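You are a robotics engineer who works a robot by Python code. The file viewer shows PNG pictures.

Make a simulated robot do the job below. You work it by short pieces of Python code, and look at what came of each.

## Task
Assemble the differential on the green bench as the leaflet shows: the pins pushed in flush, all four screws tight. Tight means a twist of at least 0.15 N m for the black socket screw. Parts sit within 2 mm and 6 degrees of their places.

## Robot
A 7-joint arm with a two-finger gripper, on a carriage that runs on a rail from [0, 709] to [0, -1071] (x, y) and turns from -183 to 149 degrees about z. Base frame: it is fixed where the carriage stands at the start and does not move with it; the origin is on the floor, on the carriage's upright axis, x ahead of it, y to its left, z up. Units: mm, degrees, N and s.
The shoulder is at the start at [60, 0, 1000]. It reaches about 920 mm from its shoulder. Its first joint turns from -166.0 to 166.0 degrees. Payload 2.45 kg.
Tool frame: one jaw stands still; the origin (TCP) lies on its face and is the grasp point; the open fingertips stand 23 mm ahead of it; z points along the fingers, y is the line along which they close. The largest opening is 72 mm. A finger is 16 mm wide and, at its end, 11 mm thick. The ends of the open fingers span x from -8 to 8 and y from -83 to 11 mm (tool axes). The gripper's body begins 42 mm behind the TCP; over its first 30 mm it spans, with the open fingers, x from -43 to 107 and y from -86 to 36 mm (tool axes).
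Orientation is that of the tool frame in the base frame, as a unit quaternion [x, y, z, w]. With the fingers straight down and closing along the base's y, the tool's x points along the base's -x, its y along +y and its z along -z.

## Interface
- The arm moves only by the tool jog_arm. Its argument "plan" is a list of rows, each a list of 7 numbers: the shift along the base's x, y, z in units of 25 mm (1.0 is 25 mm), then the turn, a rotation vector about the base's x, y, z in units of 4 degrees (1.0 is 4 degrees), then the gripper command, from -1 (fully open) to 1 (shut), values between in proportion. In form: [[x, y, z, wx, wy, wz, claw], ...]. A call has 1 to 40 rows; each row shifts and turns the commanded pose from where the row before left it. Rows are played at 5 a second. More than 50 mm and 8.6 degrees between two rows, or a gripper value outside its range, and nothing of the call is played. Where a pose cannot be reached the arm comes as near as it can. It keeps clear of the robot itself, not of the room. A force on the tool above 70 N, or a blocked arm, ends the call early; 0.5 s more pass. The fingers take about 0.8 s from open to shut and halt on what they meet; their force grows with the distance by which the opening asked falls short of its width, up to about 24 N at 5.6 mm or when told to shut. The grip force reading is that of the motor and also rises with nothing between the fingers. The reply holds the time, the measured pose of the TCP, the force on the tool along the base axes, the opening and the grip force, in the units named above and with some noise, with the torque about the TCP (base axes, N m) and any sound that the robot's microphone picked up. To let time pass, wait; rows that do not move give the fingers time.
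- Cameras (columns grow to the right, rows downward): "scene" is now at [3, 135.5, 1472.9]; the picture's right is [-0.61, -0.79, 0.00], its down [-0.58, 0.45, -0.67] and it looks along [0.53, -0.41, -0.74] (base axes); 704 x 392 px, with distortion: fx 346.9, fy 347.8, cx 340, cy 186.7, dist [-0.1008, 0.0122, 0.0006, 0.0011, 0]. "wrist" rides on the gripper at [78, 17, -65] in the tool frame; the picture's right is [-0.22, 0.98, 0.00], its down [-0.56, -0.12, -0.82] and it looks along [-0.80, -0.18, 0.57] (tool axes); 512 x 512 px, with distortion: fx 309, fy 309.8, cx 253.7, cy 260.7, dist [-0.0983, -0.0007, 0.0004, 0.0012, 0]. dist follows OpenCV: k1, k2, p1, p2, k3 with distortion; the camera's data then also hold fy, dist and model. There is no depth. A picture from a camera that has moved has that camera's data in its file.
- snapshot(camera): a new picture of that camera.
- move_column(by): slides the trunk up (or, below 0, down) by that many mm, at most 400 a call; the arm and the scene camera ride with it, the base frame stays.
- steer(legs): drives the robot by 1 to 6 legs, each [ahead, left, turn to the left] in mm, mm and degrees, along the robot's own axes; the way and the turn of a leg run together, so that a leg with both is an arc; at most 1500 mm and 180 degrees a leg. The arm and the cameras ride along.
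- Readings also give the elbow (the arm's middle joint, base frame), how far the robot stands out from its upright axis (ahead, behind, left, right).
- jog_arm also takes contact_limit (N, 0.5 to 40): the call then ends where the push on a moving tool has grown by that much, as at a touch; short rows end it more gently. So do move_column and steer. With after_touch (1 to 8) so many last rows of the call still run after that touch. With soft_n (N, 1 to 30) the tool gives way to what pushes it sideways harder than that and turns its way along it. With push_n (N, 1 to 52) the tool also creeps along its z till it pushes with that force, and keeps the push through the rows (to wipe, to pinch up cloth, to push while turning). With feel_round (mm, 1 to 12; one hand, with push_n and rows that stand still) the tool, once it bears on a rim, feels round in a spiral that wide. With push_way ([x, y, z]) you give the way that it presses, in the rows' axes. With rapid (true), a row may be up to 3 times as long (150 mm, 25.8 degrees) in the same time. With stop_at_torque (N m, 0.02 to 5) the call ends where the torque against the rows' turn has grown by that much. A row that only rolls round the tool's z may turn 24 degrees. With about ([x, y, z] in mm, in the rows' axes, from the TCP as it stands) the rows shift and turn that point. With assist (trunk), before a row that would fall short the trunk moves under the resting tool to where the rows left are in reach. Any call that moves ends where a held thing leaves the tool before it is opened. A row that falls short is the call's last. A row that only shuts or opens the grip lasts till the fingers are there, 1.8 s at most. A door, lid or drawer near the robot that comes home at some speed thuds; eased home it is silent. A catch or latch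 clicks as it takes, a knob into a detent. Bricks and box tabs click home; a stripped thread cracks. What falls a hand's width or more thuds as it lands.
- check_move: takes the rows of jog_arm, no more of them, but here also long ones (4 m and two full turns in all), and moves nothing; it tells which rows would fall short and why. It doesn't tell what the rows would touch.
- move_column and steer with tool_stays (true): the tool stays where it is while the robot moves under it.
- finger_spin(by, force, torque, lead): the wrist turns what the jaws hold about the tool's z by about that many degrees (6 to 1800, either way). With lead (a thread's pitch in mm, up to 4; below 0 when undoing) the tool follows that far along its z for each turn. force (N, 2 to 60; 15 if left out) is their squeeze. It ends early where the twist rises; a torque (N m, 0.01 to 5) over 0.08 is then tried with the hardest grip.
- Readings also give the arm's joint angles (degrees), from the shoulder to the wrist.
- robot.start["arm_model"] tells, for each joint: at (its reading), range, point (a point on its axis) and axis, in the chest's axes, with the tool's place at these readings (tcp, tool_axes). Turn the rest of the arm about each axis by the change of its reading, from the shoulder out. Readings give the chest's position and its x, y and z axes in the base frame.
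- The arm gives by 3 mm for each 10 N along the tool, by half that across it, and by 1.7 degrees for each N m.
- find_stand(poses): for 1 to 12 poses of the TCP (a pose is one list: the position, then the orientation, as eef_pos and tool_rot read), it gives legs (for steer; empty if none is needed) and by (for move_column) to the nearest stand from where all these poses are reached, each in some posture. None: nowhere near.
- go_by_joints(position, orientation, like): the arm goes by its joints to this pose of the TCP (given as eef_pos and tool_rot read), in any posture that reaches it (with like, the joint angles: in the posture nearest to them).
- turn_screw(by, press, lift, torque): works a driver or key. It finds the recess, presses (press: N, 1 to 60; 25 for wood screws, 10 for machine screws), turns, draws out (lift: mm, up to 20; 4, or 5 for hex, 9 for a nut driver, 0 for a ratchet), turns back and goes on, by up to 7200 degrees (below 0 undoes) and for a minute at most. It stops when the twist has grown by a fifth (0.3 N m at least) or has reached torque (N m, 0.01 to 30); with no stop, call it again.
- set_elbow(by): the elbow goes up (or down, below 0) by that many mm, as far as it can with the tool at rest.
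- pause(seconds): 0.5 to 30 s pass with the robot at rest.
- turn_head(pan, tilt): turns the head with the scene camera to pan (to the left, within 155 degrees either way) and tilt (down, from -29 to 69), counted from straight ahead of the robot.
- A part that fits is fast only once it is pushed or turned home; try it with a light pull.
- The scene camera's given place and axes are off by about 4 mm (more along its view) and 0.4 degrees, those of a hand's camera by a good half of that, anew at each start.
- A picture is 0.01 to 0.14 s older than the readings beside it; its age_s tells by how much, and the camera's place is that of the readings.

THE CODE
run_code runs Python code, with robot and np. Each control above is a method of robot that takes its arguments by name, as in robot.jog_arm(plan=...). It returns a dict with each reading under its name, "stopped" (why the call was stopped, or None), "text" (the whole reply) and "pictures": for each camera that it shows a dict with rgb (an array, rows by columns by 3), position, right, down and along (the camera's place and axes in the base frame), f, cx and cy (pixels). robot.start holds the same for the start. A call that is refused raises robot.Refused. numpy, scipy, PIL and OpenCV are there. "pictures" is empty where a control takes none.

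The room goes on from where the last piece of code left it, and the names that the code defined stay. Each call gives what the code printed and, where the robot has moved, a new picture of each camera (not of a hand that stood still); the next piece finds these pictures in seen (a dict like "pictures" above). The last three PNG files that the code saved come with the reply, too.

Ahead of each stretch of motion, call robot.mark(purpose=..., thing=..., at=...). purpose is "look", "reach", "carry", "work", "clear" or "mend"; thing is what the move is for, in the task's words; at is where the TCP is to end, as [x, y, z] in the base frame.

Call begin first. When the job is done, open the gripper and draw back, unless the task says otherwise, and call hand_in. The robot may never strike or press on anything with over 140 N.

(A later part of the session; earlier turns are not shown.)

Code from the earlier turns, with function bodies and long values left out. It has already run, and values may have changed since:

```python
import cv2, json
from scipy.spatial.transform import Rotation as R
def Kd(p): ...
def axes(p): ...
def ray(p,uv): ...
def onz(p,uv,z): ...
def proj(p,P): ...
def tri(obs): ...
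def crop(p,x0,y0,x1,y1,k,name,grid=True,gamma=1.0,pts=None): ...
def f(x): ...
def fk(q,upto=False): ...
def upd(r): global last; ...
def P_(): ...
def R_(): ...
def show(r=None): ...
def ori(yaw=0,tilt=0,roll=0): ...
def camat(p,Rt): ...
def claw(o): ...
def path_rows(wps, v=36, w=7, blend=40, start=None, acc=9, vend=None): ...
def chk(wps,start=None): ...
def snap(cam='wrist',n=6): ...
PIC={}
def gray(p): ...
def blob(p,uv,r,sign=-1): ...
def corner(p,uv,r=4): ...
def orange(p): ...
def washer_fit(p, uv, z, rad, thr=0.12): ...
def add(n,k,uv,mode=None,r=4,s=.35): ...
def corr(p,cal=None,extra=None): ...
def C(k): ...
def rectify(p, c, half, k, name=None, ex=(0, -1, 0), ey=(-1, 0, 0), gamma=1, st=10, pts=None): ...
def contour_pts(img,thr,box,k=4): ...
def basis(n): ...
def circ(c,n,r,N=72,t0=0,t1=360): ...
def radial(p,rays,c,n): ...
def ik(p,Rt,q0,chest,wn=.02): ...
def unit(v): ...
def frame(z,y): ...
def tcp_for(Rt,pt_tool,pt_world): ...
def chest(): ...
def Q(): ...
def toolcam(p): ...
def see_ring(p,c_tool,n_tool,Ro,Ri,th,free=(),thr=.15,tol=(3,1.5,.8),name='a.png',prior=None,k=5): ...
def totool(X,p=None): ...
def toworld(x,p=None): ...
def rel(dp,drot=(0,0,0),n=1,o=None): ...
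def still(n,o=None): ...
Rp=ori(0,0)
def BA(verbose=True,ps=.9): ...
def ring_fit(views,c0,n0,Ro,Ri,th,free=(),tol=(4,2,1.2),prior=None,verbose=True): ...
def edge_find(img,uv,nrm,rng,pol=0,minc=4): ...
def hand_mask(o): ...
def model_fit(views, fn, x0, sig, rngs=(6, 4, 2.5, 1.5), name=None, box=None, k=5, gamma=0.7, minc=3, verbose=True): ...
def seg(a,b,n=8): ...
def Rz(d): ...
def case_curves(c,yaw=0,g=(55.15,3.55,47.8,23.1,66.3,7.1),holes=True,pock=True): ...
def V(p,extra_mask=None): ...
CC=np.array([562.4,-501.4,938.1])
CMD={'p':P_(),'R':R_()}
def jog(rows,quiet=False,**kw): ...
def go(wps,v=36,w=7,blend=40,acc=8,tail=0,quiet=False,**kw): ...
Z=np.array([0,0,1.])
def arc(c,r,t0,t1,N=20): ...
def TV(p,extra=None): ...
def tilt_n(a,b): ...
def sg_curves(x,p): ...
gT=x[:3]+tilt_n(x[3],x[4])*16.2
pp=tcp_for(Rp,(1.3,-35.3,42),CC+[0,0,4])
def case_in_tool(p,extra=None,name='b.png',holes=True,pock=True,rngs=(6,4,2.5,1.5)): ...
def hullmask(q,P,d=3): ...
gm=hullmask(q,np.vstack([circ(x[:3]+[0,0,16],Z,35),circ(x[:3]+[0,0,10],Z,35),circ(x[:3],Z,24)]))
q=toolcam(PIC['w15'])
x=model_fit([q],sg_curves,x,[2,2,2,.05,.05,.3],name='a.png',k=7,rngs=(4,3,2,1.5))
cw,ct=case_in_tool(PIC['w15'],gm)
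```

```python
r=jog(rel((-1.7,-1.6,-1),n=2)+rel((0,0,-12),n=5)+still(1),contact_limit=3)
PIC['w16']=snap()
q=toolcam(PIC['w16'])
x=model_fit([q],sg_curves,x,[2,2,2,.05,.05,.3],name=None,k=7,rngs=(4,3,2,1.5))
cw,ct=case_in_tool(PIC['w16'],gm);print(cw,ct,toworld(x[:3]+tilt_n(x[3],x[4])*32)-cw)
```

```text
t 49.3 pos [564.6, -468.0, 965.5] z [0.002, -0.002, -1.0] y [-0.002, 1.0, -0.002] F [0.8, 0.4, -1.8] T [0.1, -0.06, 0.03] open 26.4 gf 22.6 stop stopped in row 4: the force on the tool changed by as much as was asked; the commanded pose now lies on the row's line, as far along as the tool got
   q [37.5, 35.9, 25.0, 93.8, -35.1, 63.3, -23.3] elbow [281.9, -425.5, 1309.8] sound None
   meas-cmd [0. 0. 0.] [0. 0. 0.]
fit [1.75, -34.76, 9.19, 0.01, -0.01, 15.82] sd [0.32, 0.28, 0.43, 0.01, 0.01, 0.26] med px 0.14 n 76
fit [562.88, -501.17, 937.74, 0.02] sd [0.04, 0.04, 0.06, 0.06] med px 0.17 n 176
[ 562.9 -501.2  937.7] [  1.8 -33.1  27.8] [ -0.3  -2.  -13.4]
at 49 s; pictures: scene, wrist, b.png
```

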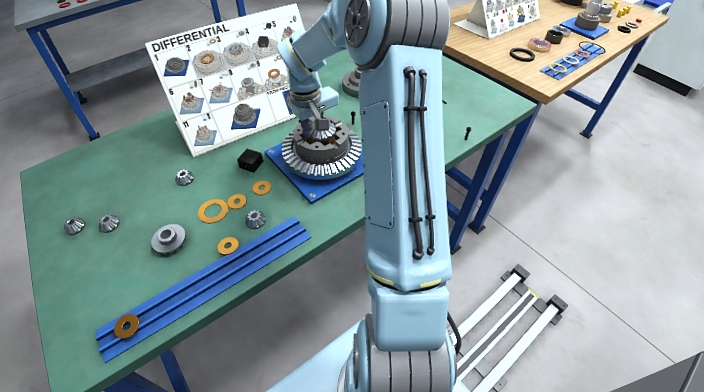

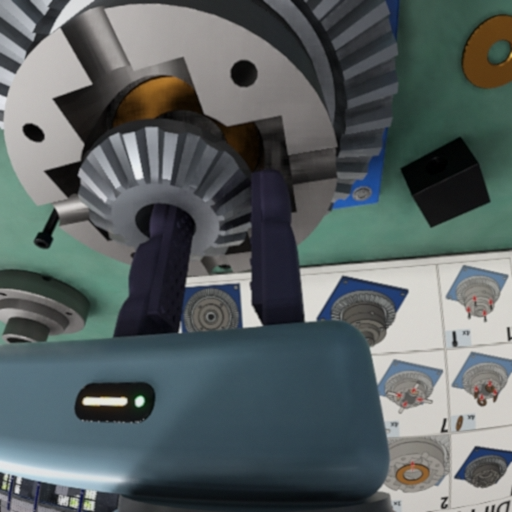

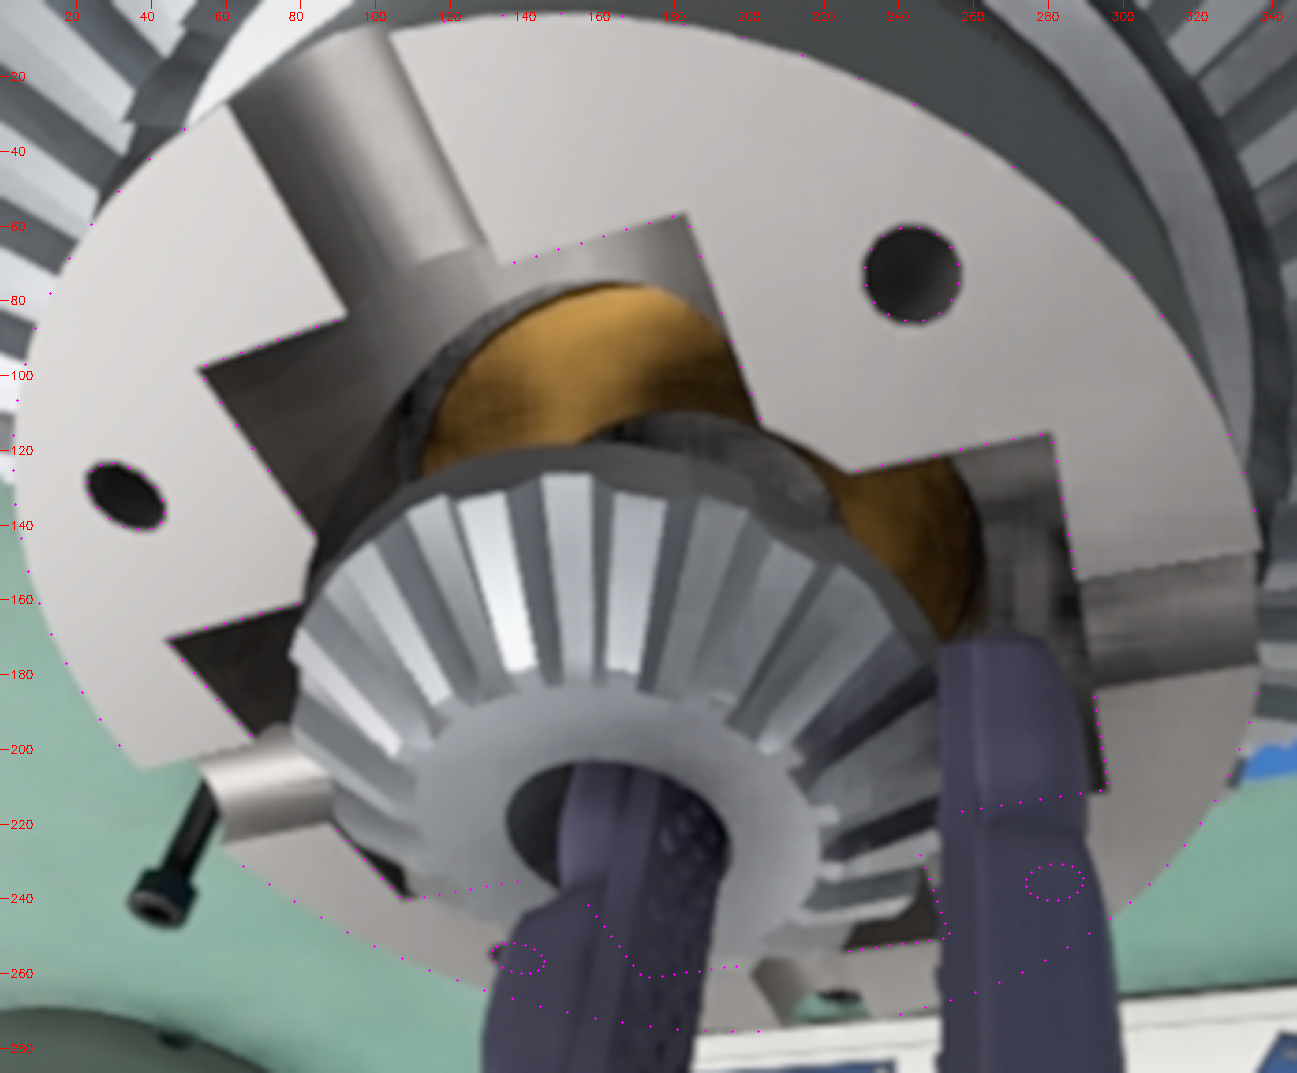

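```python
r=jog(rel((-2.1,3.0,1.2),n=2)+still(2))
PIC['w17']=snap()
cw,ct=case_in_tool(PIC['w17'],gm,name=None);print(cw,ct)
q=toolcam(PIC['w16']);gb=x[:3]+tilt_n(x[3],x[4])*x[5];s=(27.8-q['position'][2])/(gb[2]-q['position'][2]);gb2=q['position']+s*(gb-q['position']);print(s,gb2,q['position'])
```

```text
t 50.3 pos [560.8, -465.3, 969.2] z [0.002, 0.0, -1.0] y [-0.002, 1.0, -0.0] F [0.6, 0.4, -3.1] T [0.14, 0.03, 0.01] open 26.4 gf 23.3 stop None
   q [37.5, 35.5, 25.1, 94.3, -34.9, 63.3, -23.3] elbow [278.8, -422.2, 1310.1] sound None
   meas-cmd [-1.7 -0.3  2.5] [0.1 0.  0. ]
fit [562.98, -502.34, 937.95, 0.07] sd [0.04, 0.05, 0.07, 0.06] med px 0.18 n 176
[ 563.  -502.3  938. ] [ -2.  -37.   31.2]
1.029977089004599 [ -0.4 -36.4  27.8] [ 79.1  16.5 -68.1]
at 50 s; pictures: scene, wrist
```

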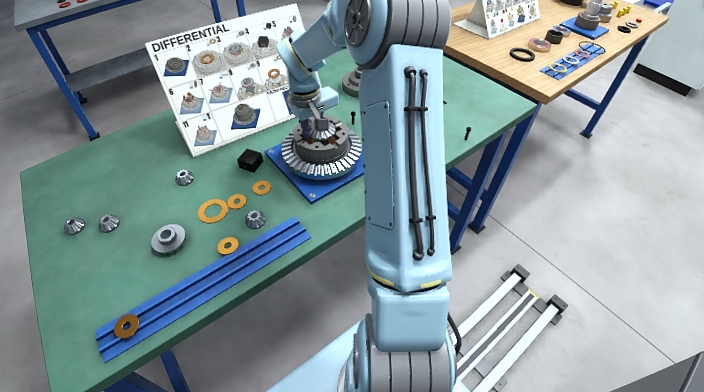

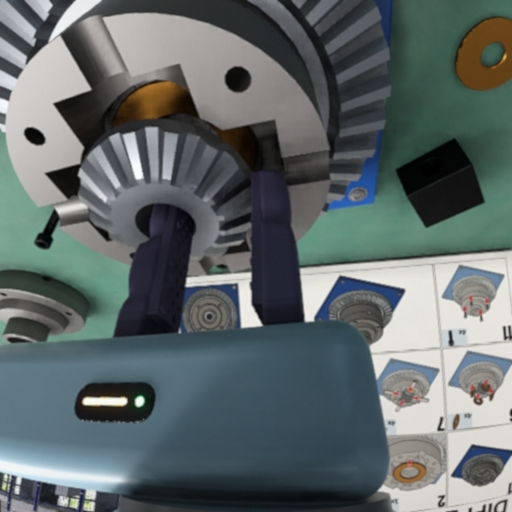

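```python
r=jog(rel((1.3,-.7,-1.5),n=1)+rel((0,0,-10),n=4)+still(1),contact_limit=3)
PIC['w18']=snap()
cw,ct=case_in_tool(PIC['w18'],gm,name=None);print(cw,ct)
```

```text
t 51.4 pos [563.6, -465.1, 963.6] z [0.0, 0.0, -1.0] y [0.0, 1.0, 0.0] F [-1.1, 0.4, -3.8] T [0.16, 0.05, -0.07] open 26.4 gf 23.6 stop stopped in row 3: the force on the tool changed by as much as was asked; the commanded pose now lies on the row's line, as far along as the tool got
   q [37.3, 35.8, 25.0, 94.3, -34.9, 63.0, -23.0] elbow [279.4, -427.0, 1309.4] sound None
   meas-cmd [0. 0. 0.] [0. 0. 0.]
fit [562.08, -502.6, 938.06, 0.07] sd [0.04, 0.05, 0.07, 0.06] med px 0.2 n 178
[ 562.1 -502.6  938.1] [  1.5 -37.5  25.5]
at 51 s; pictures: scene, wrist
```

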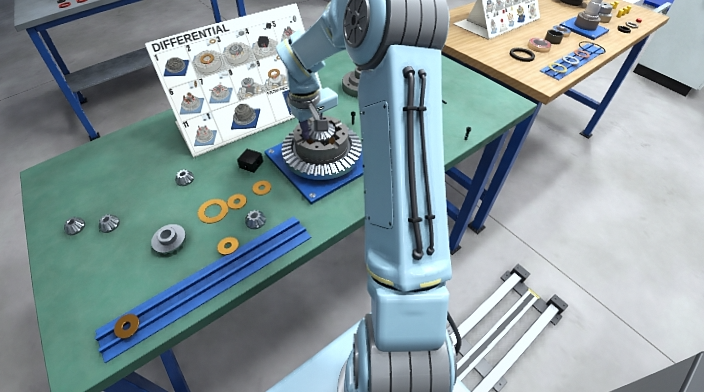

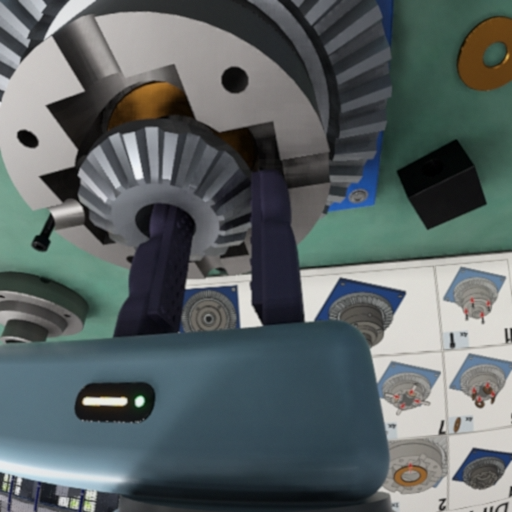

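```python
r=jog(rel((-.5,-.2,-6),n=2)+rel((0,0,-7),n=2)+rel((0,0,-9.5),n=5)+still(1),contact_limit=5)
PIC['w19']=snap()
cw,ct=case_in_tool(PIC['w19'],gm,name=None);print(cw,ct)
q=toolcam(PIC['w19'])
x=model_fit([q],sg_curves,x,[2,2,2,.05,.05,.3],name='a.png',k=7,rngs=(4,3,2,1.5))
```

```text
t 54.0 pos [560.8, -465.7, 944.6] z [0.002, -0.002, -1.0] y [0.0, 1.0, -0.002] F [-0.3, 0.5, -3.9] T [0.13, 0.01, -0.05] open 26.4 gf 23.5 stop stopped in row 10: the force on the tool changed by as much as was asked; the commanded pose now lies on the row's line, as far along as the tool got
   q [37.0, 37.2, 24.3, 95.9, -34.7, 59.5, -21.2] elbow [287.8, -426.8, 1301.9] sound None
   meas-cmd [0. 0. 0.] [0. 0. 0.]
fit [562.35, -501.99, 936.82, 0.02] sd [0.04, 0.05, 0.06, 0.07] med px 0.21 n 143
[ 562.4 -502.   936.8] [ -1.5 -36.3   7.9]
fit [1.75, -34.75, 9.17, 0.0, -0.01, 15.85] sd [0.35, 0.32, 0.48, 0.01, 0.01, 0.27] med px 0.11 n 57
at 54 s; pictures: scene, wrist, a.png
```

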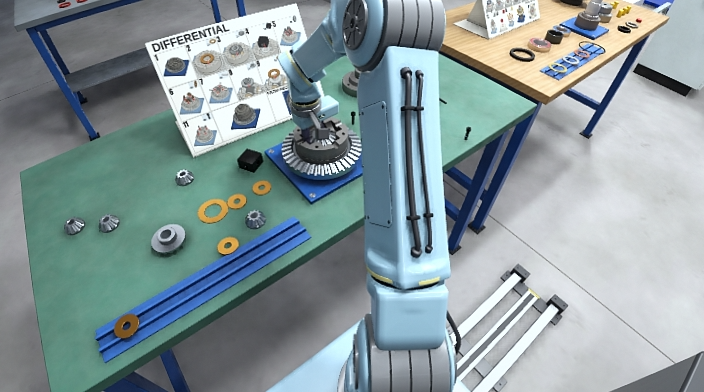

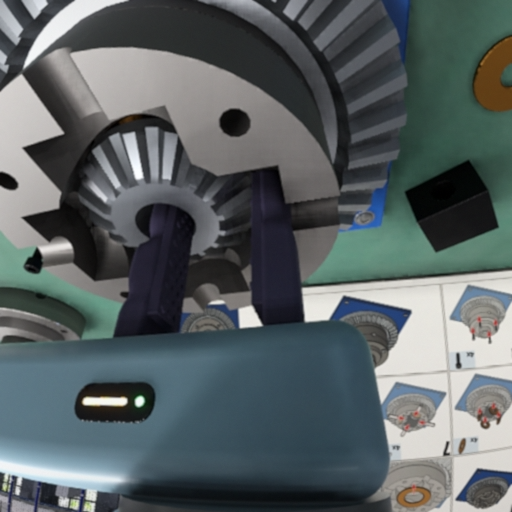

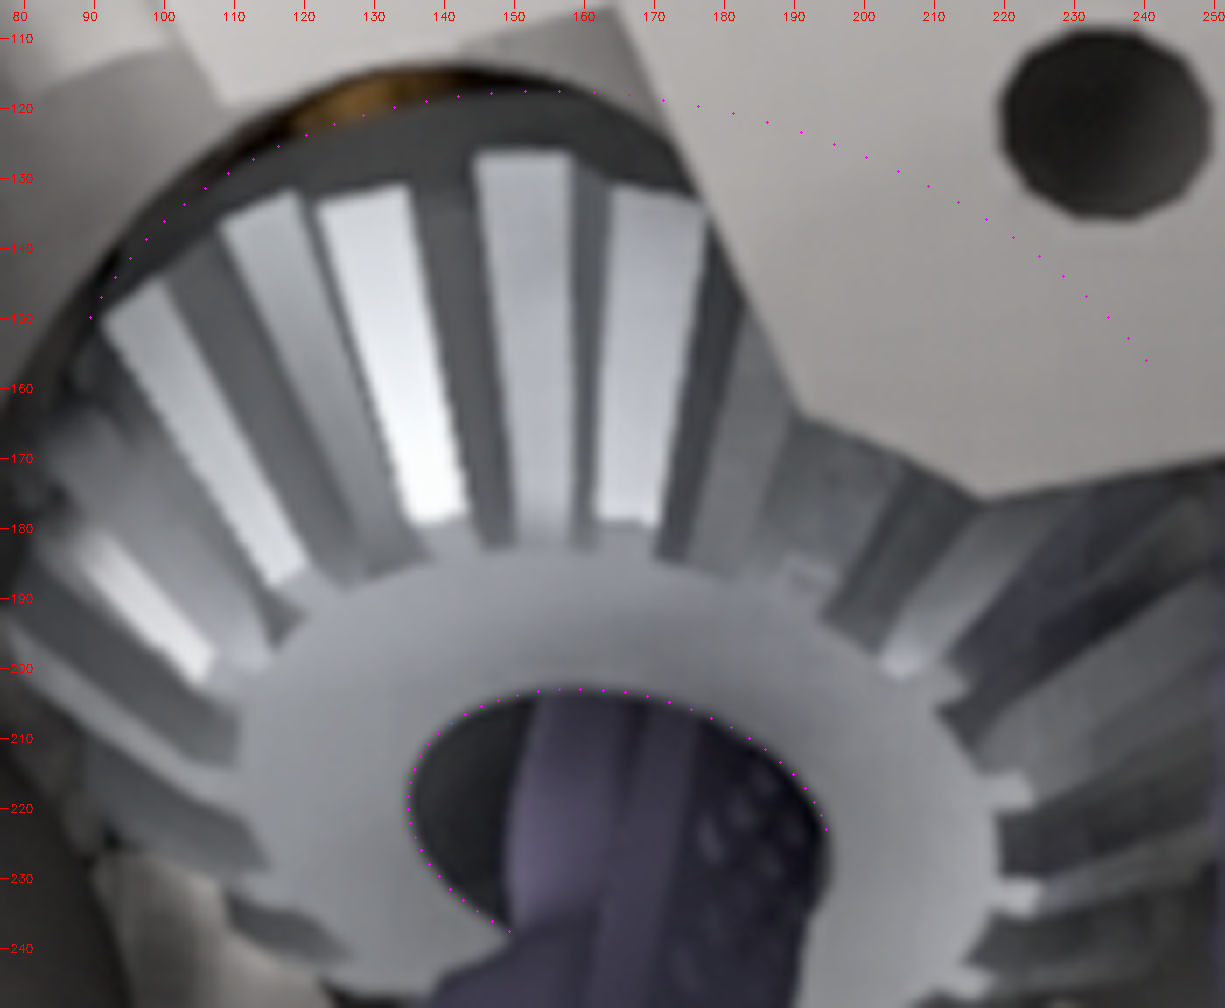

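```python
r=jog(rel((0,0,-3),n=2),contact_limit=4)
robot.mark(purpose='clear',thing='side gear',at=[562,-466,990])
r=jog(still(3,30)+rel((0,0,6),n=1,o=30)+rel((0,0,36),n=3,o=30)+still(1,30))
PIC['w20']=snap()
cw,ct=case_in_tool(PIC['w20'],None,name=None);print(cw,ct)
q=V(PIC['w20'])
xg=model_fit([q],lambda x,p:[(circ(x[:3],Z,11.55,40),0)],cw+[0,0,-14],[2,2,3],rngs=(7,4,2,1.5),name='a.png',box=(60,30,300,240))
print(xg-cw)
```

```text
t 55.0 pos [560.8, -465.7, 944.6] z [0.002, -0.002, -1.0] y [0.0, 1.0, -0.002] F [-1.4, 0.0, -2.8] T [0.04, 0.01, 0.0] open 26.4 gf 23.5 stop stopped in row 2: the force on the tool changed by as much as was asked; the commanded pose now lies on the row's line, as far along as the tool got
   q [37.0, 37.1, 24.3, 95.9, -34.7, 59.5, -21.2] elbow [287.8, -426.8, 1301.9] sound None
   meas-cmd [0. 0. 0.] [0. 0. 0.]
t 57.0 pos [562.8, -466.4, 987.0] z [0.002, -0.002, -1.0] y [-0.002, 1.0, -0.002] F [0.1, 0.0, -0.6] T [0.0, 0.0, -0.01] open 30.6 gf 0.1 stop None
   q [37.3, 34.1, 24.8, 93.0, -34.6, 66.2, -25.3] elbow [277.5, -419.6, 1314.2] sound None
   meas-cmd [ 2.  -0.7  0.4] [-0.   0.   0.1]
fit [562.49, -501.63, 938.5, -0.04] sd [0.04, 0.05, 0.08, 0.06] med px 0.14 n 188
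[ 562.5 -501.6  938.5] [  0.5 -35.1  48.6]
fit [561.55, -501.28, 924.78] sd [0.38, 0.26, 0.63] med px 0.09 n 40
[ -0.9   0.4 -13.7]
at 57 s; pictures: scene, wrist, a.png
```

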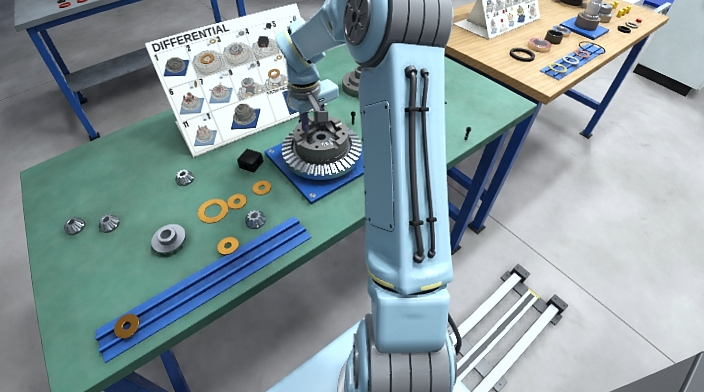

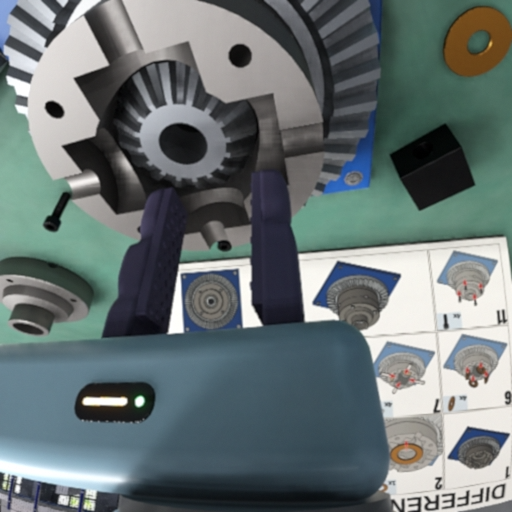

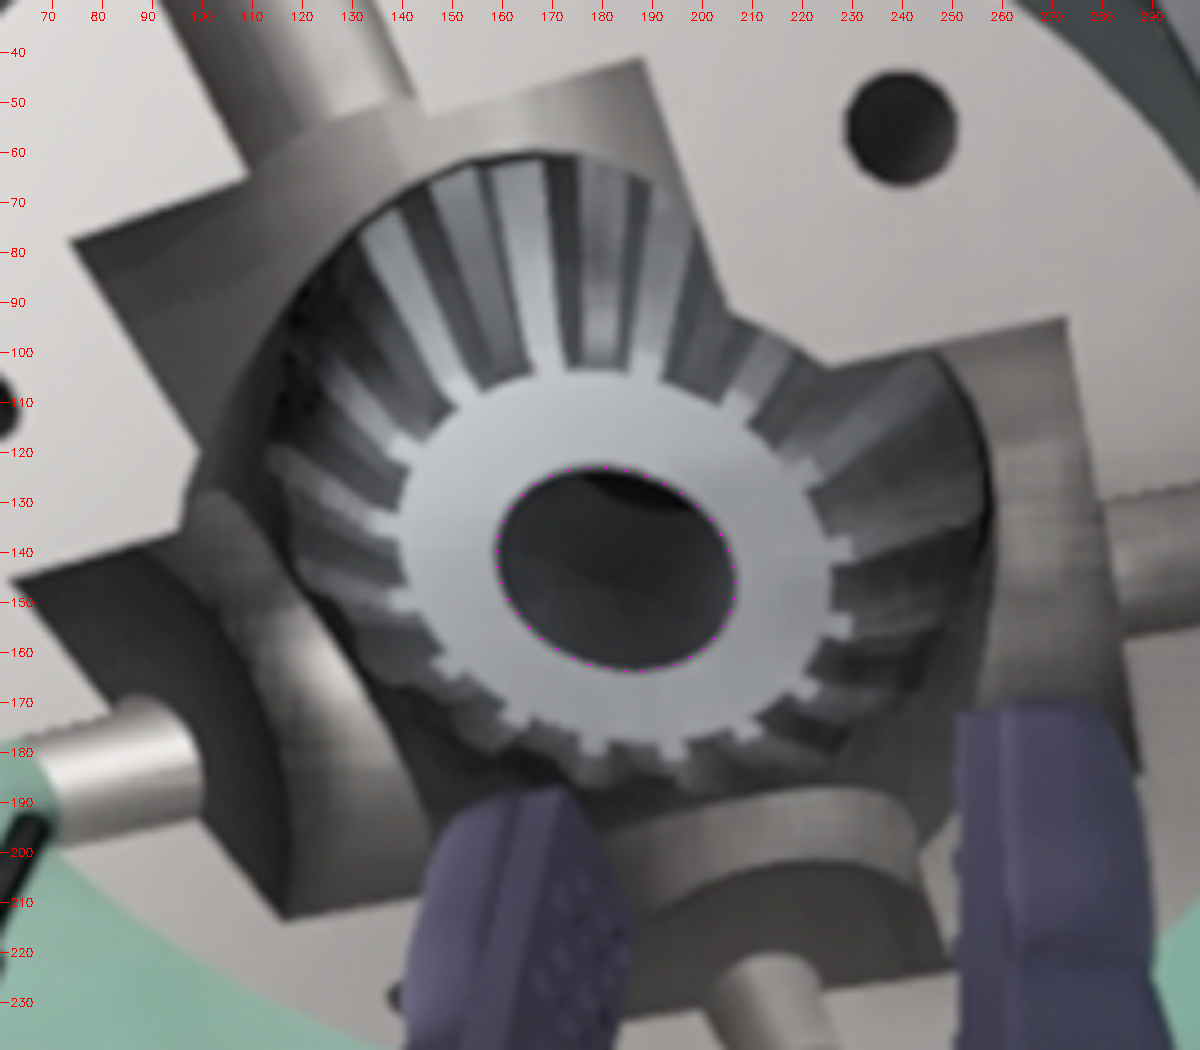

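```python
def box_curves(c,yaw,a,b,h,p,Rm=None,inner=True):
    Rm=Rz(yaw) if Rm is None else Rm;H=np.array([a,b,h])/2;cam=Rm.inv().apply(p['position']-c);out=[]
    for ax in range(3):
        o=[i for i in range(3) if i!=ax]
        for s1 in(-1,1):
            for s2 in(-1,1):
                v1=s1*VIS[0][o[0]]>VIS[1][o[0]];v2=s2*VIS[0][o[1]]>VIS[1][o[1]]
                if (v1!=v2) or (inner and v1 and v2):
                    A=np.zeros(3);A[o[0]]=s1*H[o[0]];A[o[1]]=s2*H[o[1]];B=A.copy();A[ax]=-.85*H[ax];B[ax]=.85*H[ax]
                    out.append((Rm.apply(seg(A,B,10))+c,0))
    return out
def box_fn(x0,inner=False):
    def fn(x,p):
        global VIS
        VIS=(Rz(x0[3]).inv().apply(p['position']-np.array(x0[:3])),np.array(x0[4:7])/2)
        return box_curves(np.array(x[:3]),x[3],x[4],x[5],x[6],p,inner=inner)
    return fn
crop(PIC['w20'],380,110,490,225,9,'b.png',gamma=.4)
q=C(PIC['w20'])
for uv in [(422,210.5),(475,189),(464.5,147)]: print(onz(q,uv,879))
for uv in [(391,156),(447,125)]: print(onz(q,uv,850))
```

```text
[ 689.3 -350.4  879. ]
[ 671.8 -311.8  879. ]
[ 628.7 -333.   879. ]
[ 651.8 -373.1  850. ]
[ 629.9 -333.7  850. ]
at 57 s; pictures: b.png
```

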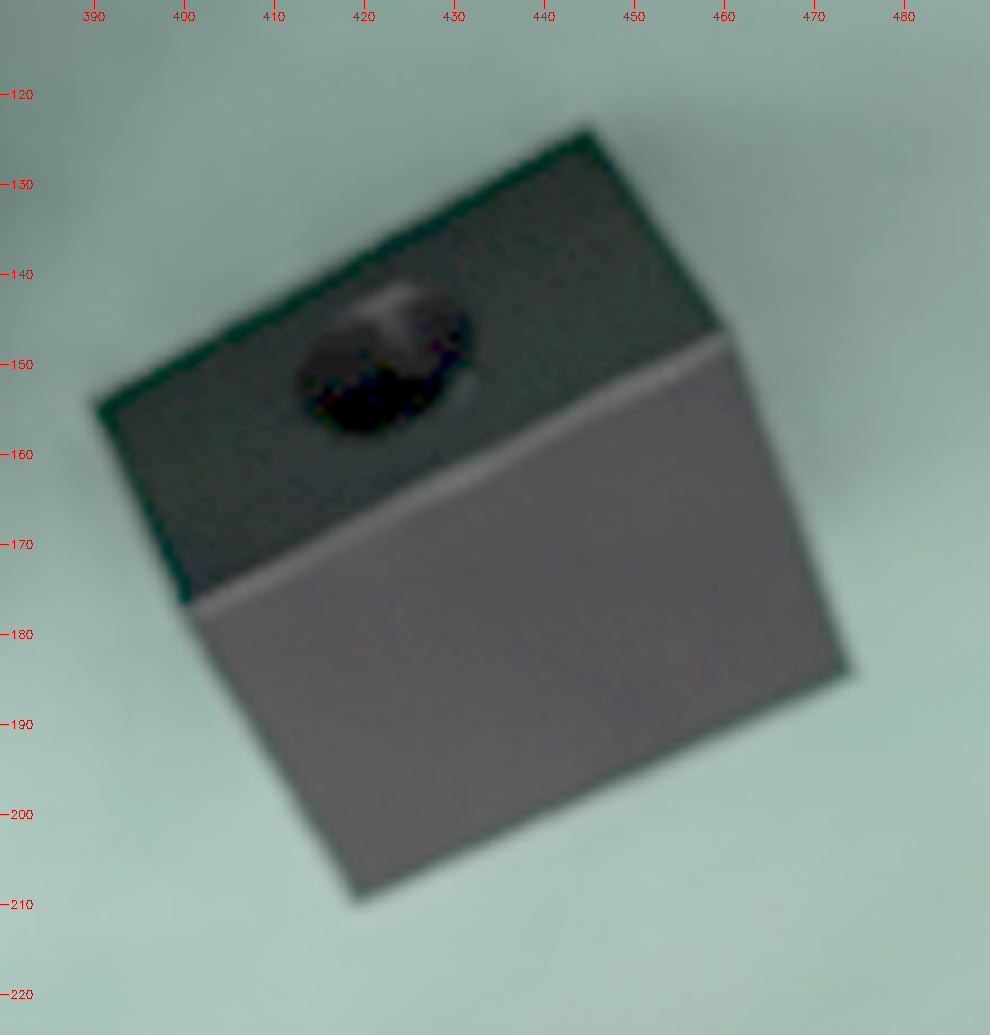

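```python
x0=[660,-342,864.5,28,44.5,44.5,29]
f0=box_fn(x0)
fn=lambda x,p:f0([x[0],x[1],850+x[4]/2,x[2],x[3],x[3],x[4]],p)
xq=model_fit([V(PIC['w20']),V(PIC['w2']),V(PIC['w9']),V(PIC['w1']),C('s1'),C('S0')],fn,[660,-342,28,44.5,29],[3,3,5,3,3],name='a.png',k=9,rngs=(5,3,2,1.5))
for k in('w20','w2','w9','w19','w10'): model_fit([V(PIC[k])],fn,xq,[3,3,5,3,3],rngs=(3,2,1.5))
```

```text
fit [658.34, -344.31, 29.8, 45.07, 27.88] sd [0.17, 0.11, 0.28, 0.14, 0.2] med px 0.25 n 351
fit [658.38, -344.28, 29.33, 44.8, 28.84] sd [0.23, 0.15, 0.32, 0.18, 0.34] med px 0.07 n 60
fit [656.37, -343.43, 29.23, 43.71, 28.83] sd [0.35, 0.26, 0.53, 0.33, 0.48] med px 0.07 n 60
fit [657.51, -345.36, 29.35, 44.64, 28.75] sd [0.22, 0.15, 0.29, 0.16, 0.26] med px 0.08 n 60
fit [655.86, -345.61, 29.18, 44.32, 28.57] sd [0.22, 0.15, 0.29, 0.16, 0.26] med px 0.07 n 60
fit [657.43, -344.74, 29.29, 44.69, 28.7] sd [0.22, 0.15, 0.31, 0.18, 0.33] med px 0.08 n 60
at 57 s; pictures: a.png
```

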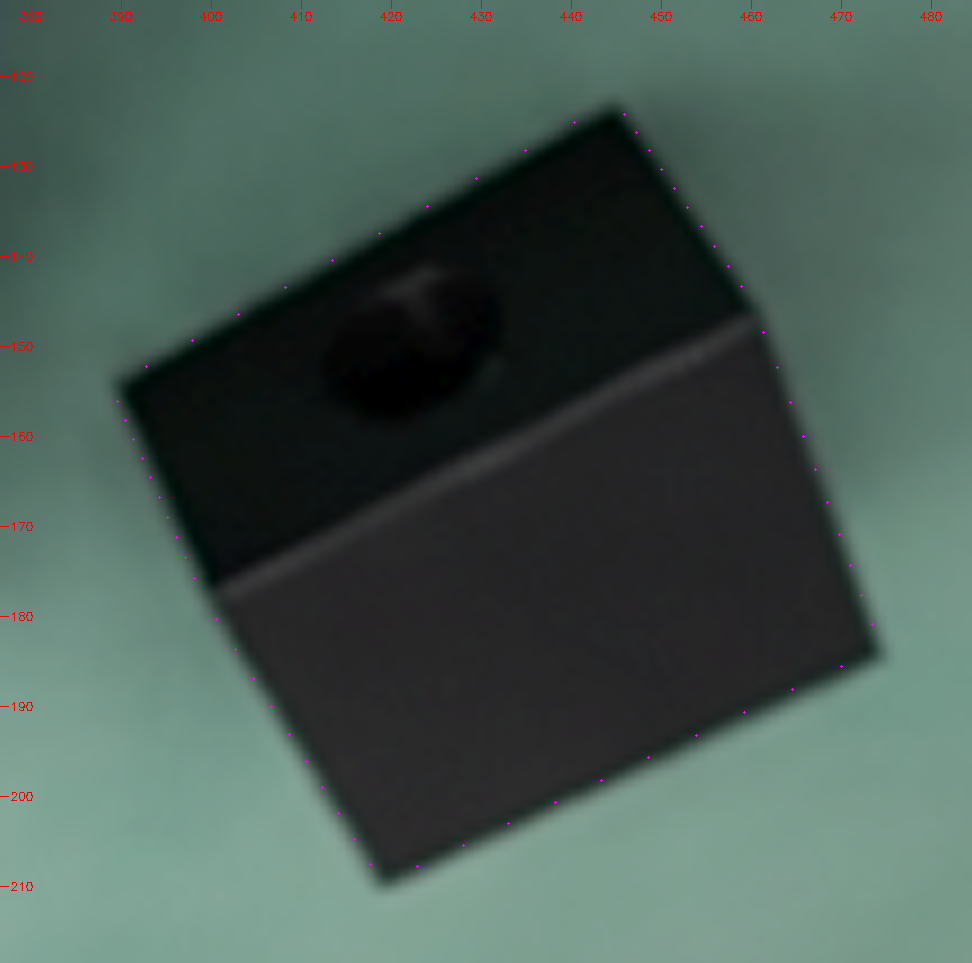

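```python
cq=np.array([657.3,-344.6,864.4]);Rg=ori(29.3,0)
pg=tcp_for(Rg,(0,-25.2,23),cq+[0,0,0])
robot.mark(purpose='reach',thing='cross block',at=pg.tolist())
r=go([((590,-400,1000),ori(14,0),50),(pg+[0,0,50],Rg,54),(pg+[0,0,22],Rg,54)],v=28,tail=1)
PIC['w21']=snap()
xq=model_fit([V(PIC['w21'])],lambda x,p:box_fn([*cq,29.3,44.5,44.5,28.7])([*x[:4],44.5,44.5,28.7],p),[*cq,29.3],[3,3,1.5,2],name='a.png',k=6)
print(totool(xq[:3]))
```

```text
t 59.3 pos [644.3, -322.7, 908.3] z [0.001, -0.004, -1.0] y [-0.491, 0.871, -0.004] F [-0.4, -0.2, -0.4] T [0.01, -0.01, 0.01] open 53.5 gf 0.1 stop None
   q [21.8, 47.4, 29.3, 85.0, -43.8, 63.8, -31.6] elbow [364.3, -379.2, 1249.3] sound None
   meas-cmd [-0.7 -0.1 -1.1] [-0.2 -0.1  0.1]
fit [656.41, -343.57, 863.92, 29.42] sd [0.23, 0.1, 0.27, 0.32] med px 0.21 n 47
[ -0.3 -24.   44.5]
at 59 s; pictures: scene, wrist, a.png
```

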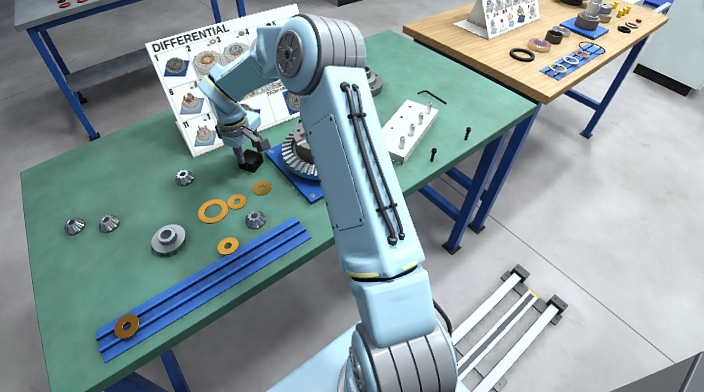

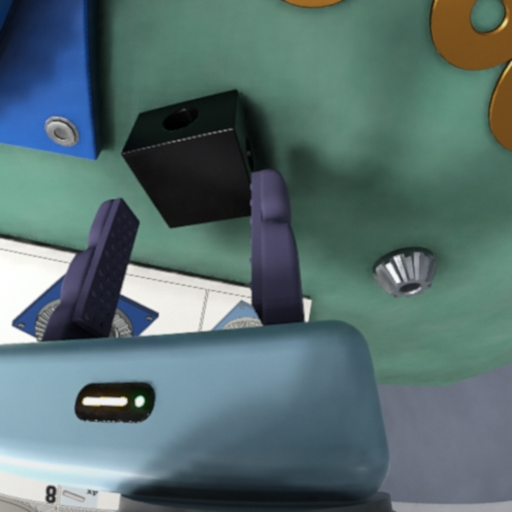

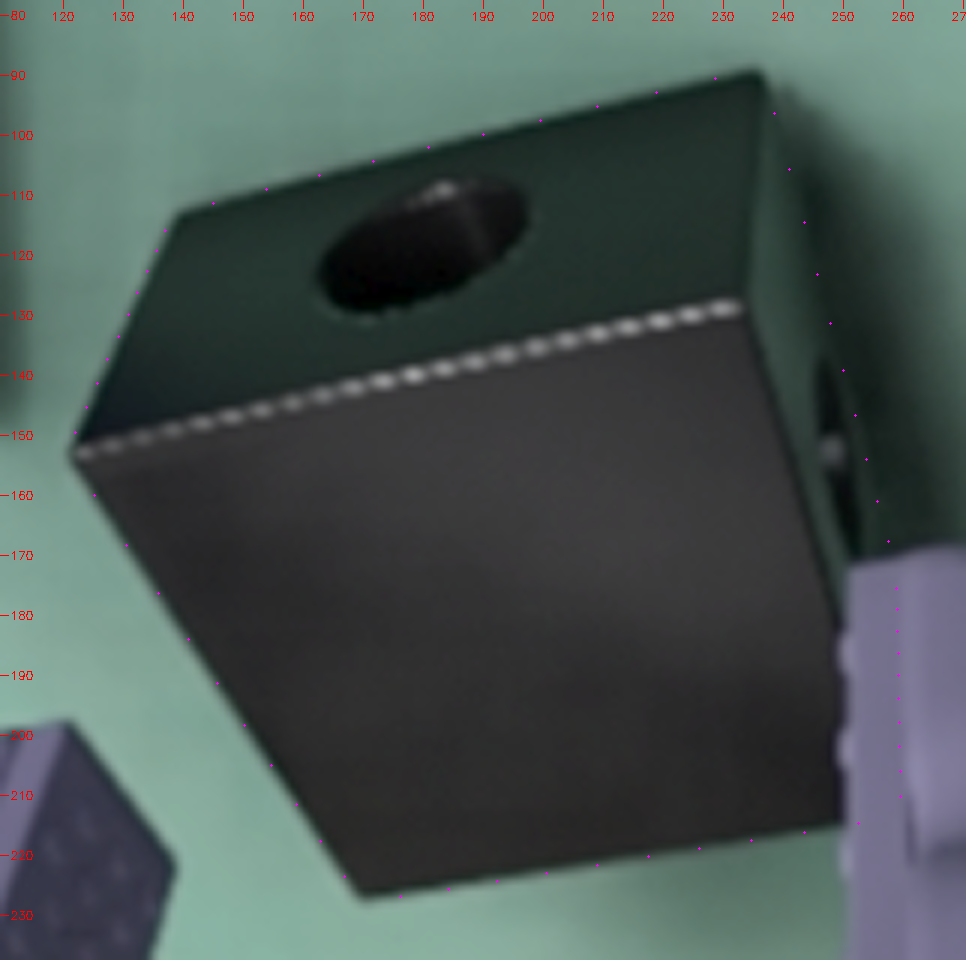

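```python
r=jog(rel((-.2,.5,-18),n=3)+rel((0,0,-7),n=2),contact_limit=4,quiet=True)
r=jog(still(1,48)+still(3,38))
robot.mark(purpose='carry',thing='cross block',at=[562,-479,957])
pp=tcp_for(Rp,(0,-22.2,19.5+14.35),CC+[0,0,-14+14])
p0=CMD['p']
r=go([(p0+[0,0,110],ori(26,0),None),(pp+[6,10,25],ori(3,0),None),(pp,Rp,None)],v=28,acc=6,tail=2,blend=35)
PIC['w22']=snap()
def cube_in_hand(p,x0,name='a.png'):
    q=TV(p)
    def fn(x,pp):
        global VIS
        Rm=R.from_rotvec(np.radians(x[3:6]));VIS=(q['position']-np.array(x0[:3]),np.array([44.5,44.5,28.7])/2)
        return box_curves(np.array(x[:3]),0,44.5,44.5,28.7,pp,Rm,inner=True)
    return model_fit([q],fn,x0,[2,2,2,1,1,1],name=name,k=6,gamma=.5)
xk=cube_in_hand(PIC['w22'],[0,-22.2,19.5,0,0,0])
cm=hullmask(toolcam(PIC['w22']),[xk[:3]+np.array([a,b,c]) for a in(-22.3,22.3) for b in(-22.3,22.3) for c in(-14.4,14.4)])
cw,ct=case_in_tool(PIC['w22'],cm);print(cw,ct,toworld(xk[:3])-cw)
```

```text
t 62.3 pos [645.3, -320.9, 883.2] z [0.001, -0.004, -1.0] y [-0.491, 0.871, -0.004] F [0.3, -1.0, -0.1] T [0.03, -0.03, 0.02] open 45.2 gf 23.8 stop None
   q [21.3, 49.4, 28.4, 85.7, -43.9, 60.6, -29.8] elbow [372.7, -380.3, 1237.7] sound None
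   meas-cmd [ 0.5  1.2 -1.2] [-0.2 -0.1  0.1]
t 65.6 pos [561.7, -480.7, 968.5] z [0.0, -0.002, -1.0] y [-0.002, 1.0, -0.002] F [-0.6, -1.4, -4.8] T [0.1, -0.05, -0.04] open 45.2 gf 24.1 stop None
   q [37.6, 36.0, 23.7, 92.7, -34.4, 64.3, -25.8] elbow [283.2, -427.3, 1307.9] sound None
   meas-cmd [-0.7 -1.5 -3.5] [-0.1  0.   0.1]
fit [0.92, -23.3, 19.18, -0.3, -0.11, 0.04] sd [0.19, 0.14, 0.22, 0.29, 0.18, 0.22] med px 0.18 n 59
fit [563.04, -502.53, 937.22, -0.08] sd [0.04, 0.04, 0.07, 0.05] med px 0.21 n 178
[ 563.  -502.5  937.2] [ -1.3 -21.8  31.3] [-2.2 -1.5 12.1]
at 66 s; pictures: scene, wrist, a.png, b.png
```

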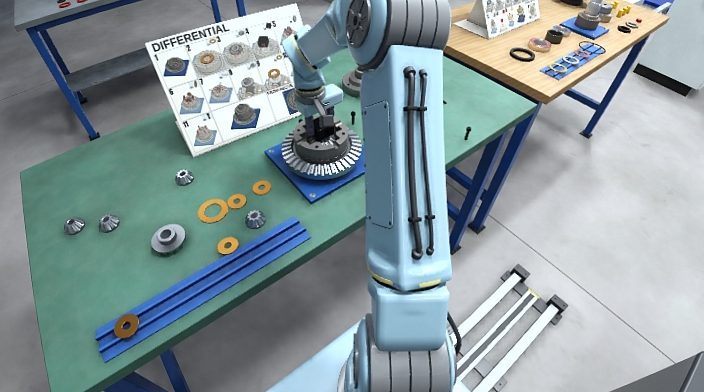

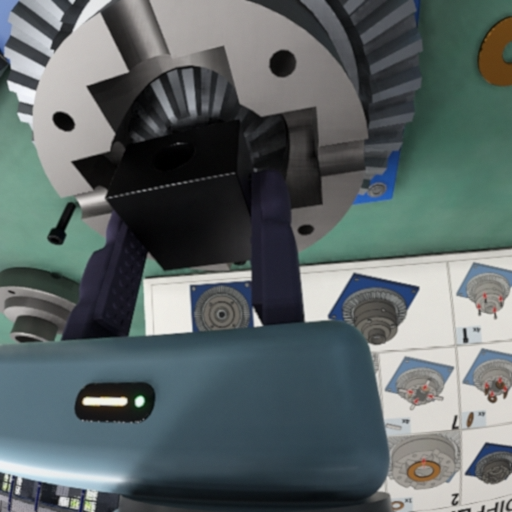

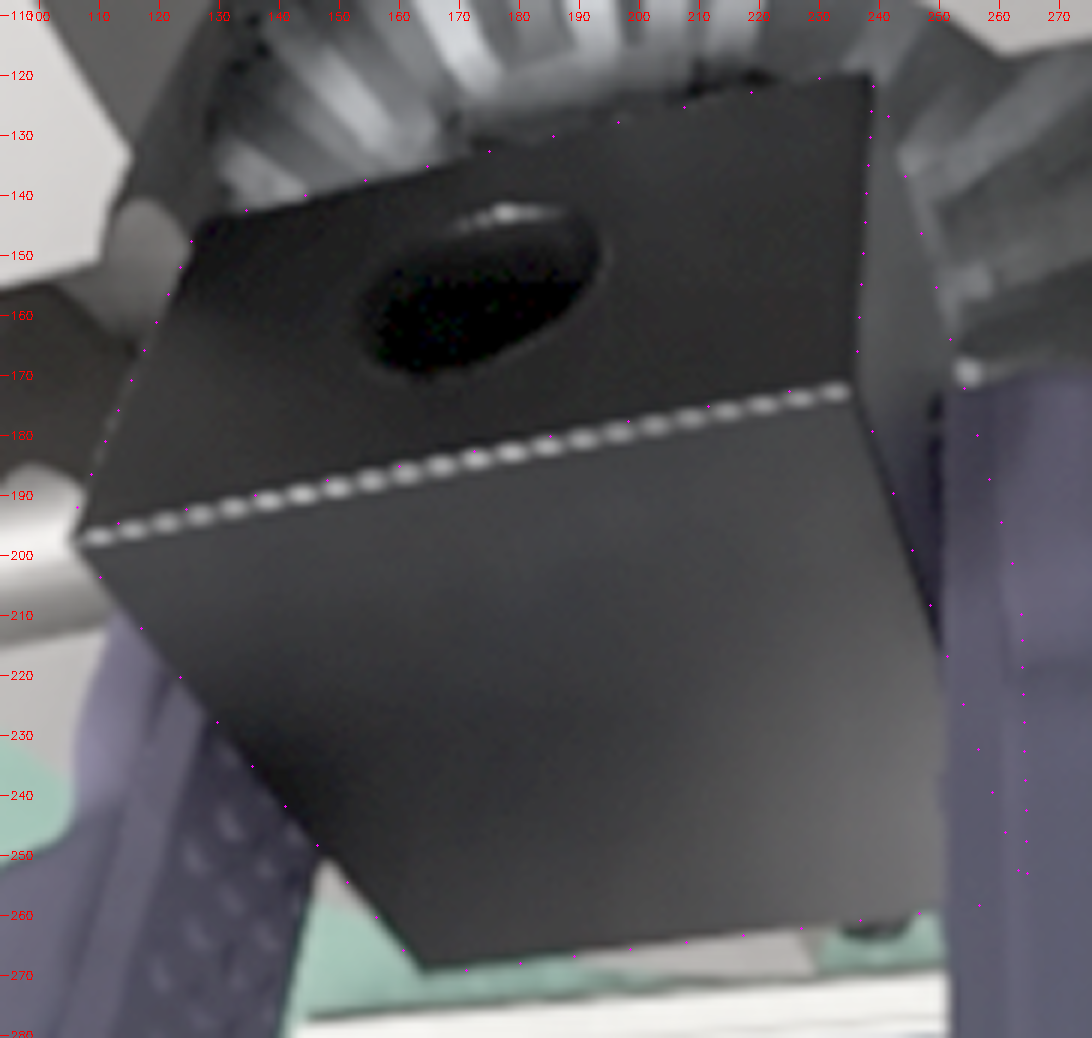

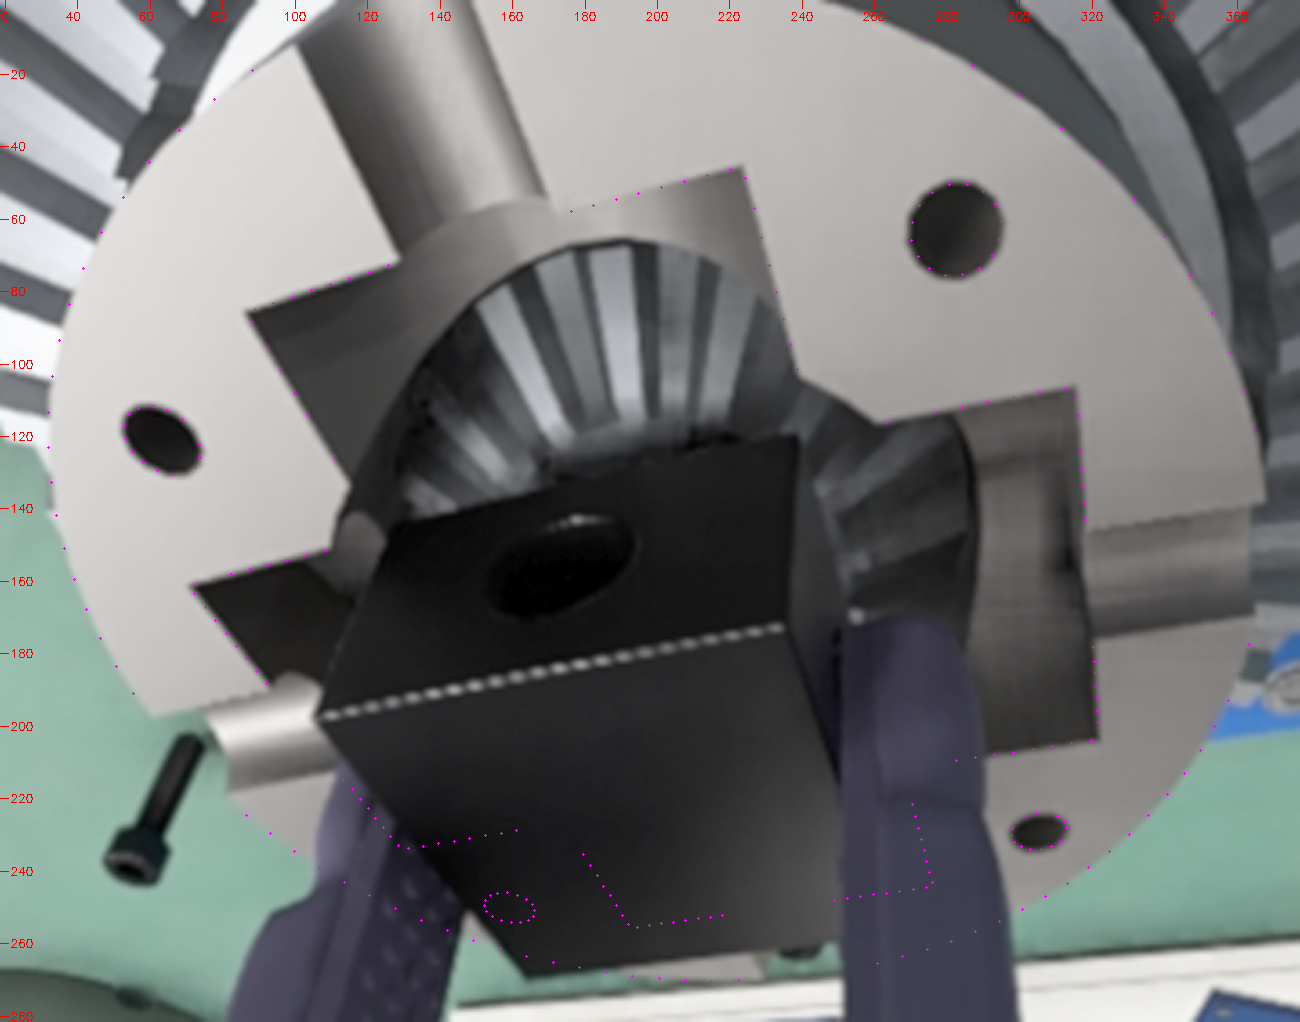

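```python
r=jog(rel((.2,1.9,-7),n=2)+rel((0,0,-8),n=6),contact_limit=3.5)
PIC['w23']=snap()
xk=cube_in_hand(PIC['w23'],xk)
cw,ct=case_in_tool(PIC['w23'],cm,name=None)
cam=toolcam(PIC['w23'])['position'];s=(ct[2]-cam[2])/(xk[2]-cam[2]);print(cw,ct,'scale',s,'cube-case (world)',R_().apply(cam+s*(xk[:3]-cam)-ct),R_().apply(cam+1.018*(xk[:3]-cam)-ct))
```

```text
t 68.0 pos [562.1, -477.3, 957.5] z [0.0, -0.004, -1.0] y [-0.002, 1.0, -0.004] F [-0.2, -0.1, -2.6] T [0.05, 0.0, -0.04] open 45.2 gf 23.5 stop stopped in row 8: the force on the tool changed by as much as was asked; the commanded pose now lies on the row's line, as far along as the tool got
   q [37.2, 36.6, 23.4, 93.8, -34.3, 62.4, -24.4] elbow [283.5, -428.1, 1304.2] sound None
   meas-cmd [0. 0. 0.] [0. 0. 0.]
fit [0.74, -23.37, 19.36, -0.38, -0.24, 0.09] sd [0.17, 0.15, 0.21, 0.31, 0.18, 0.23] med px 0.16 n 55
fit [562.12, -501.55, 937.2, -0.0] sd [0.04, 0.04, 0.06, 0.06] med px 0.23 n 197
[ 562.1 -501.5  937.2] [  0.  -24.2  20.4] scale 1.0119536608100608 cube-case (world) [ 0.2  0.3 -0. ] [ 0.7  0.1 -0.5]
at 68 s; pictures: scene, wrist, a.png
```

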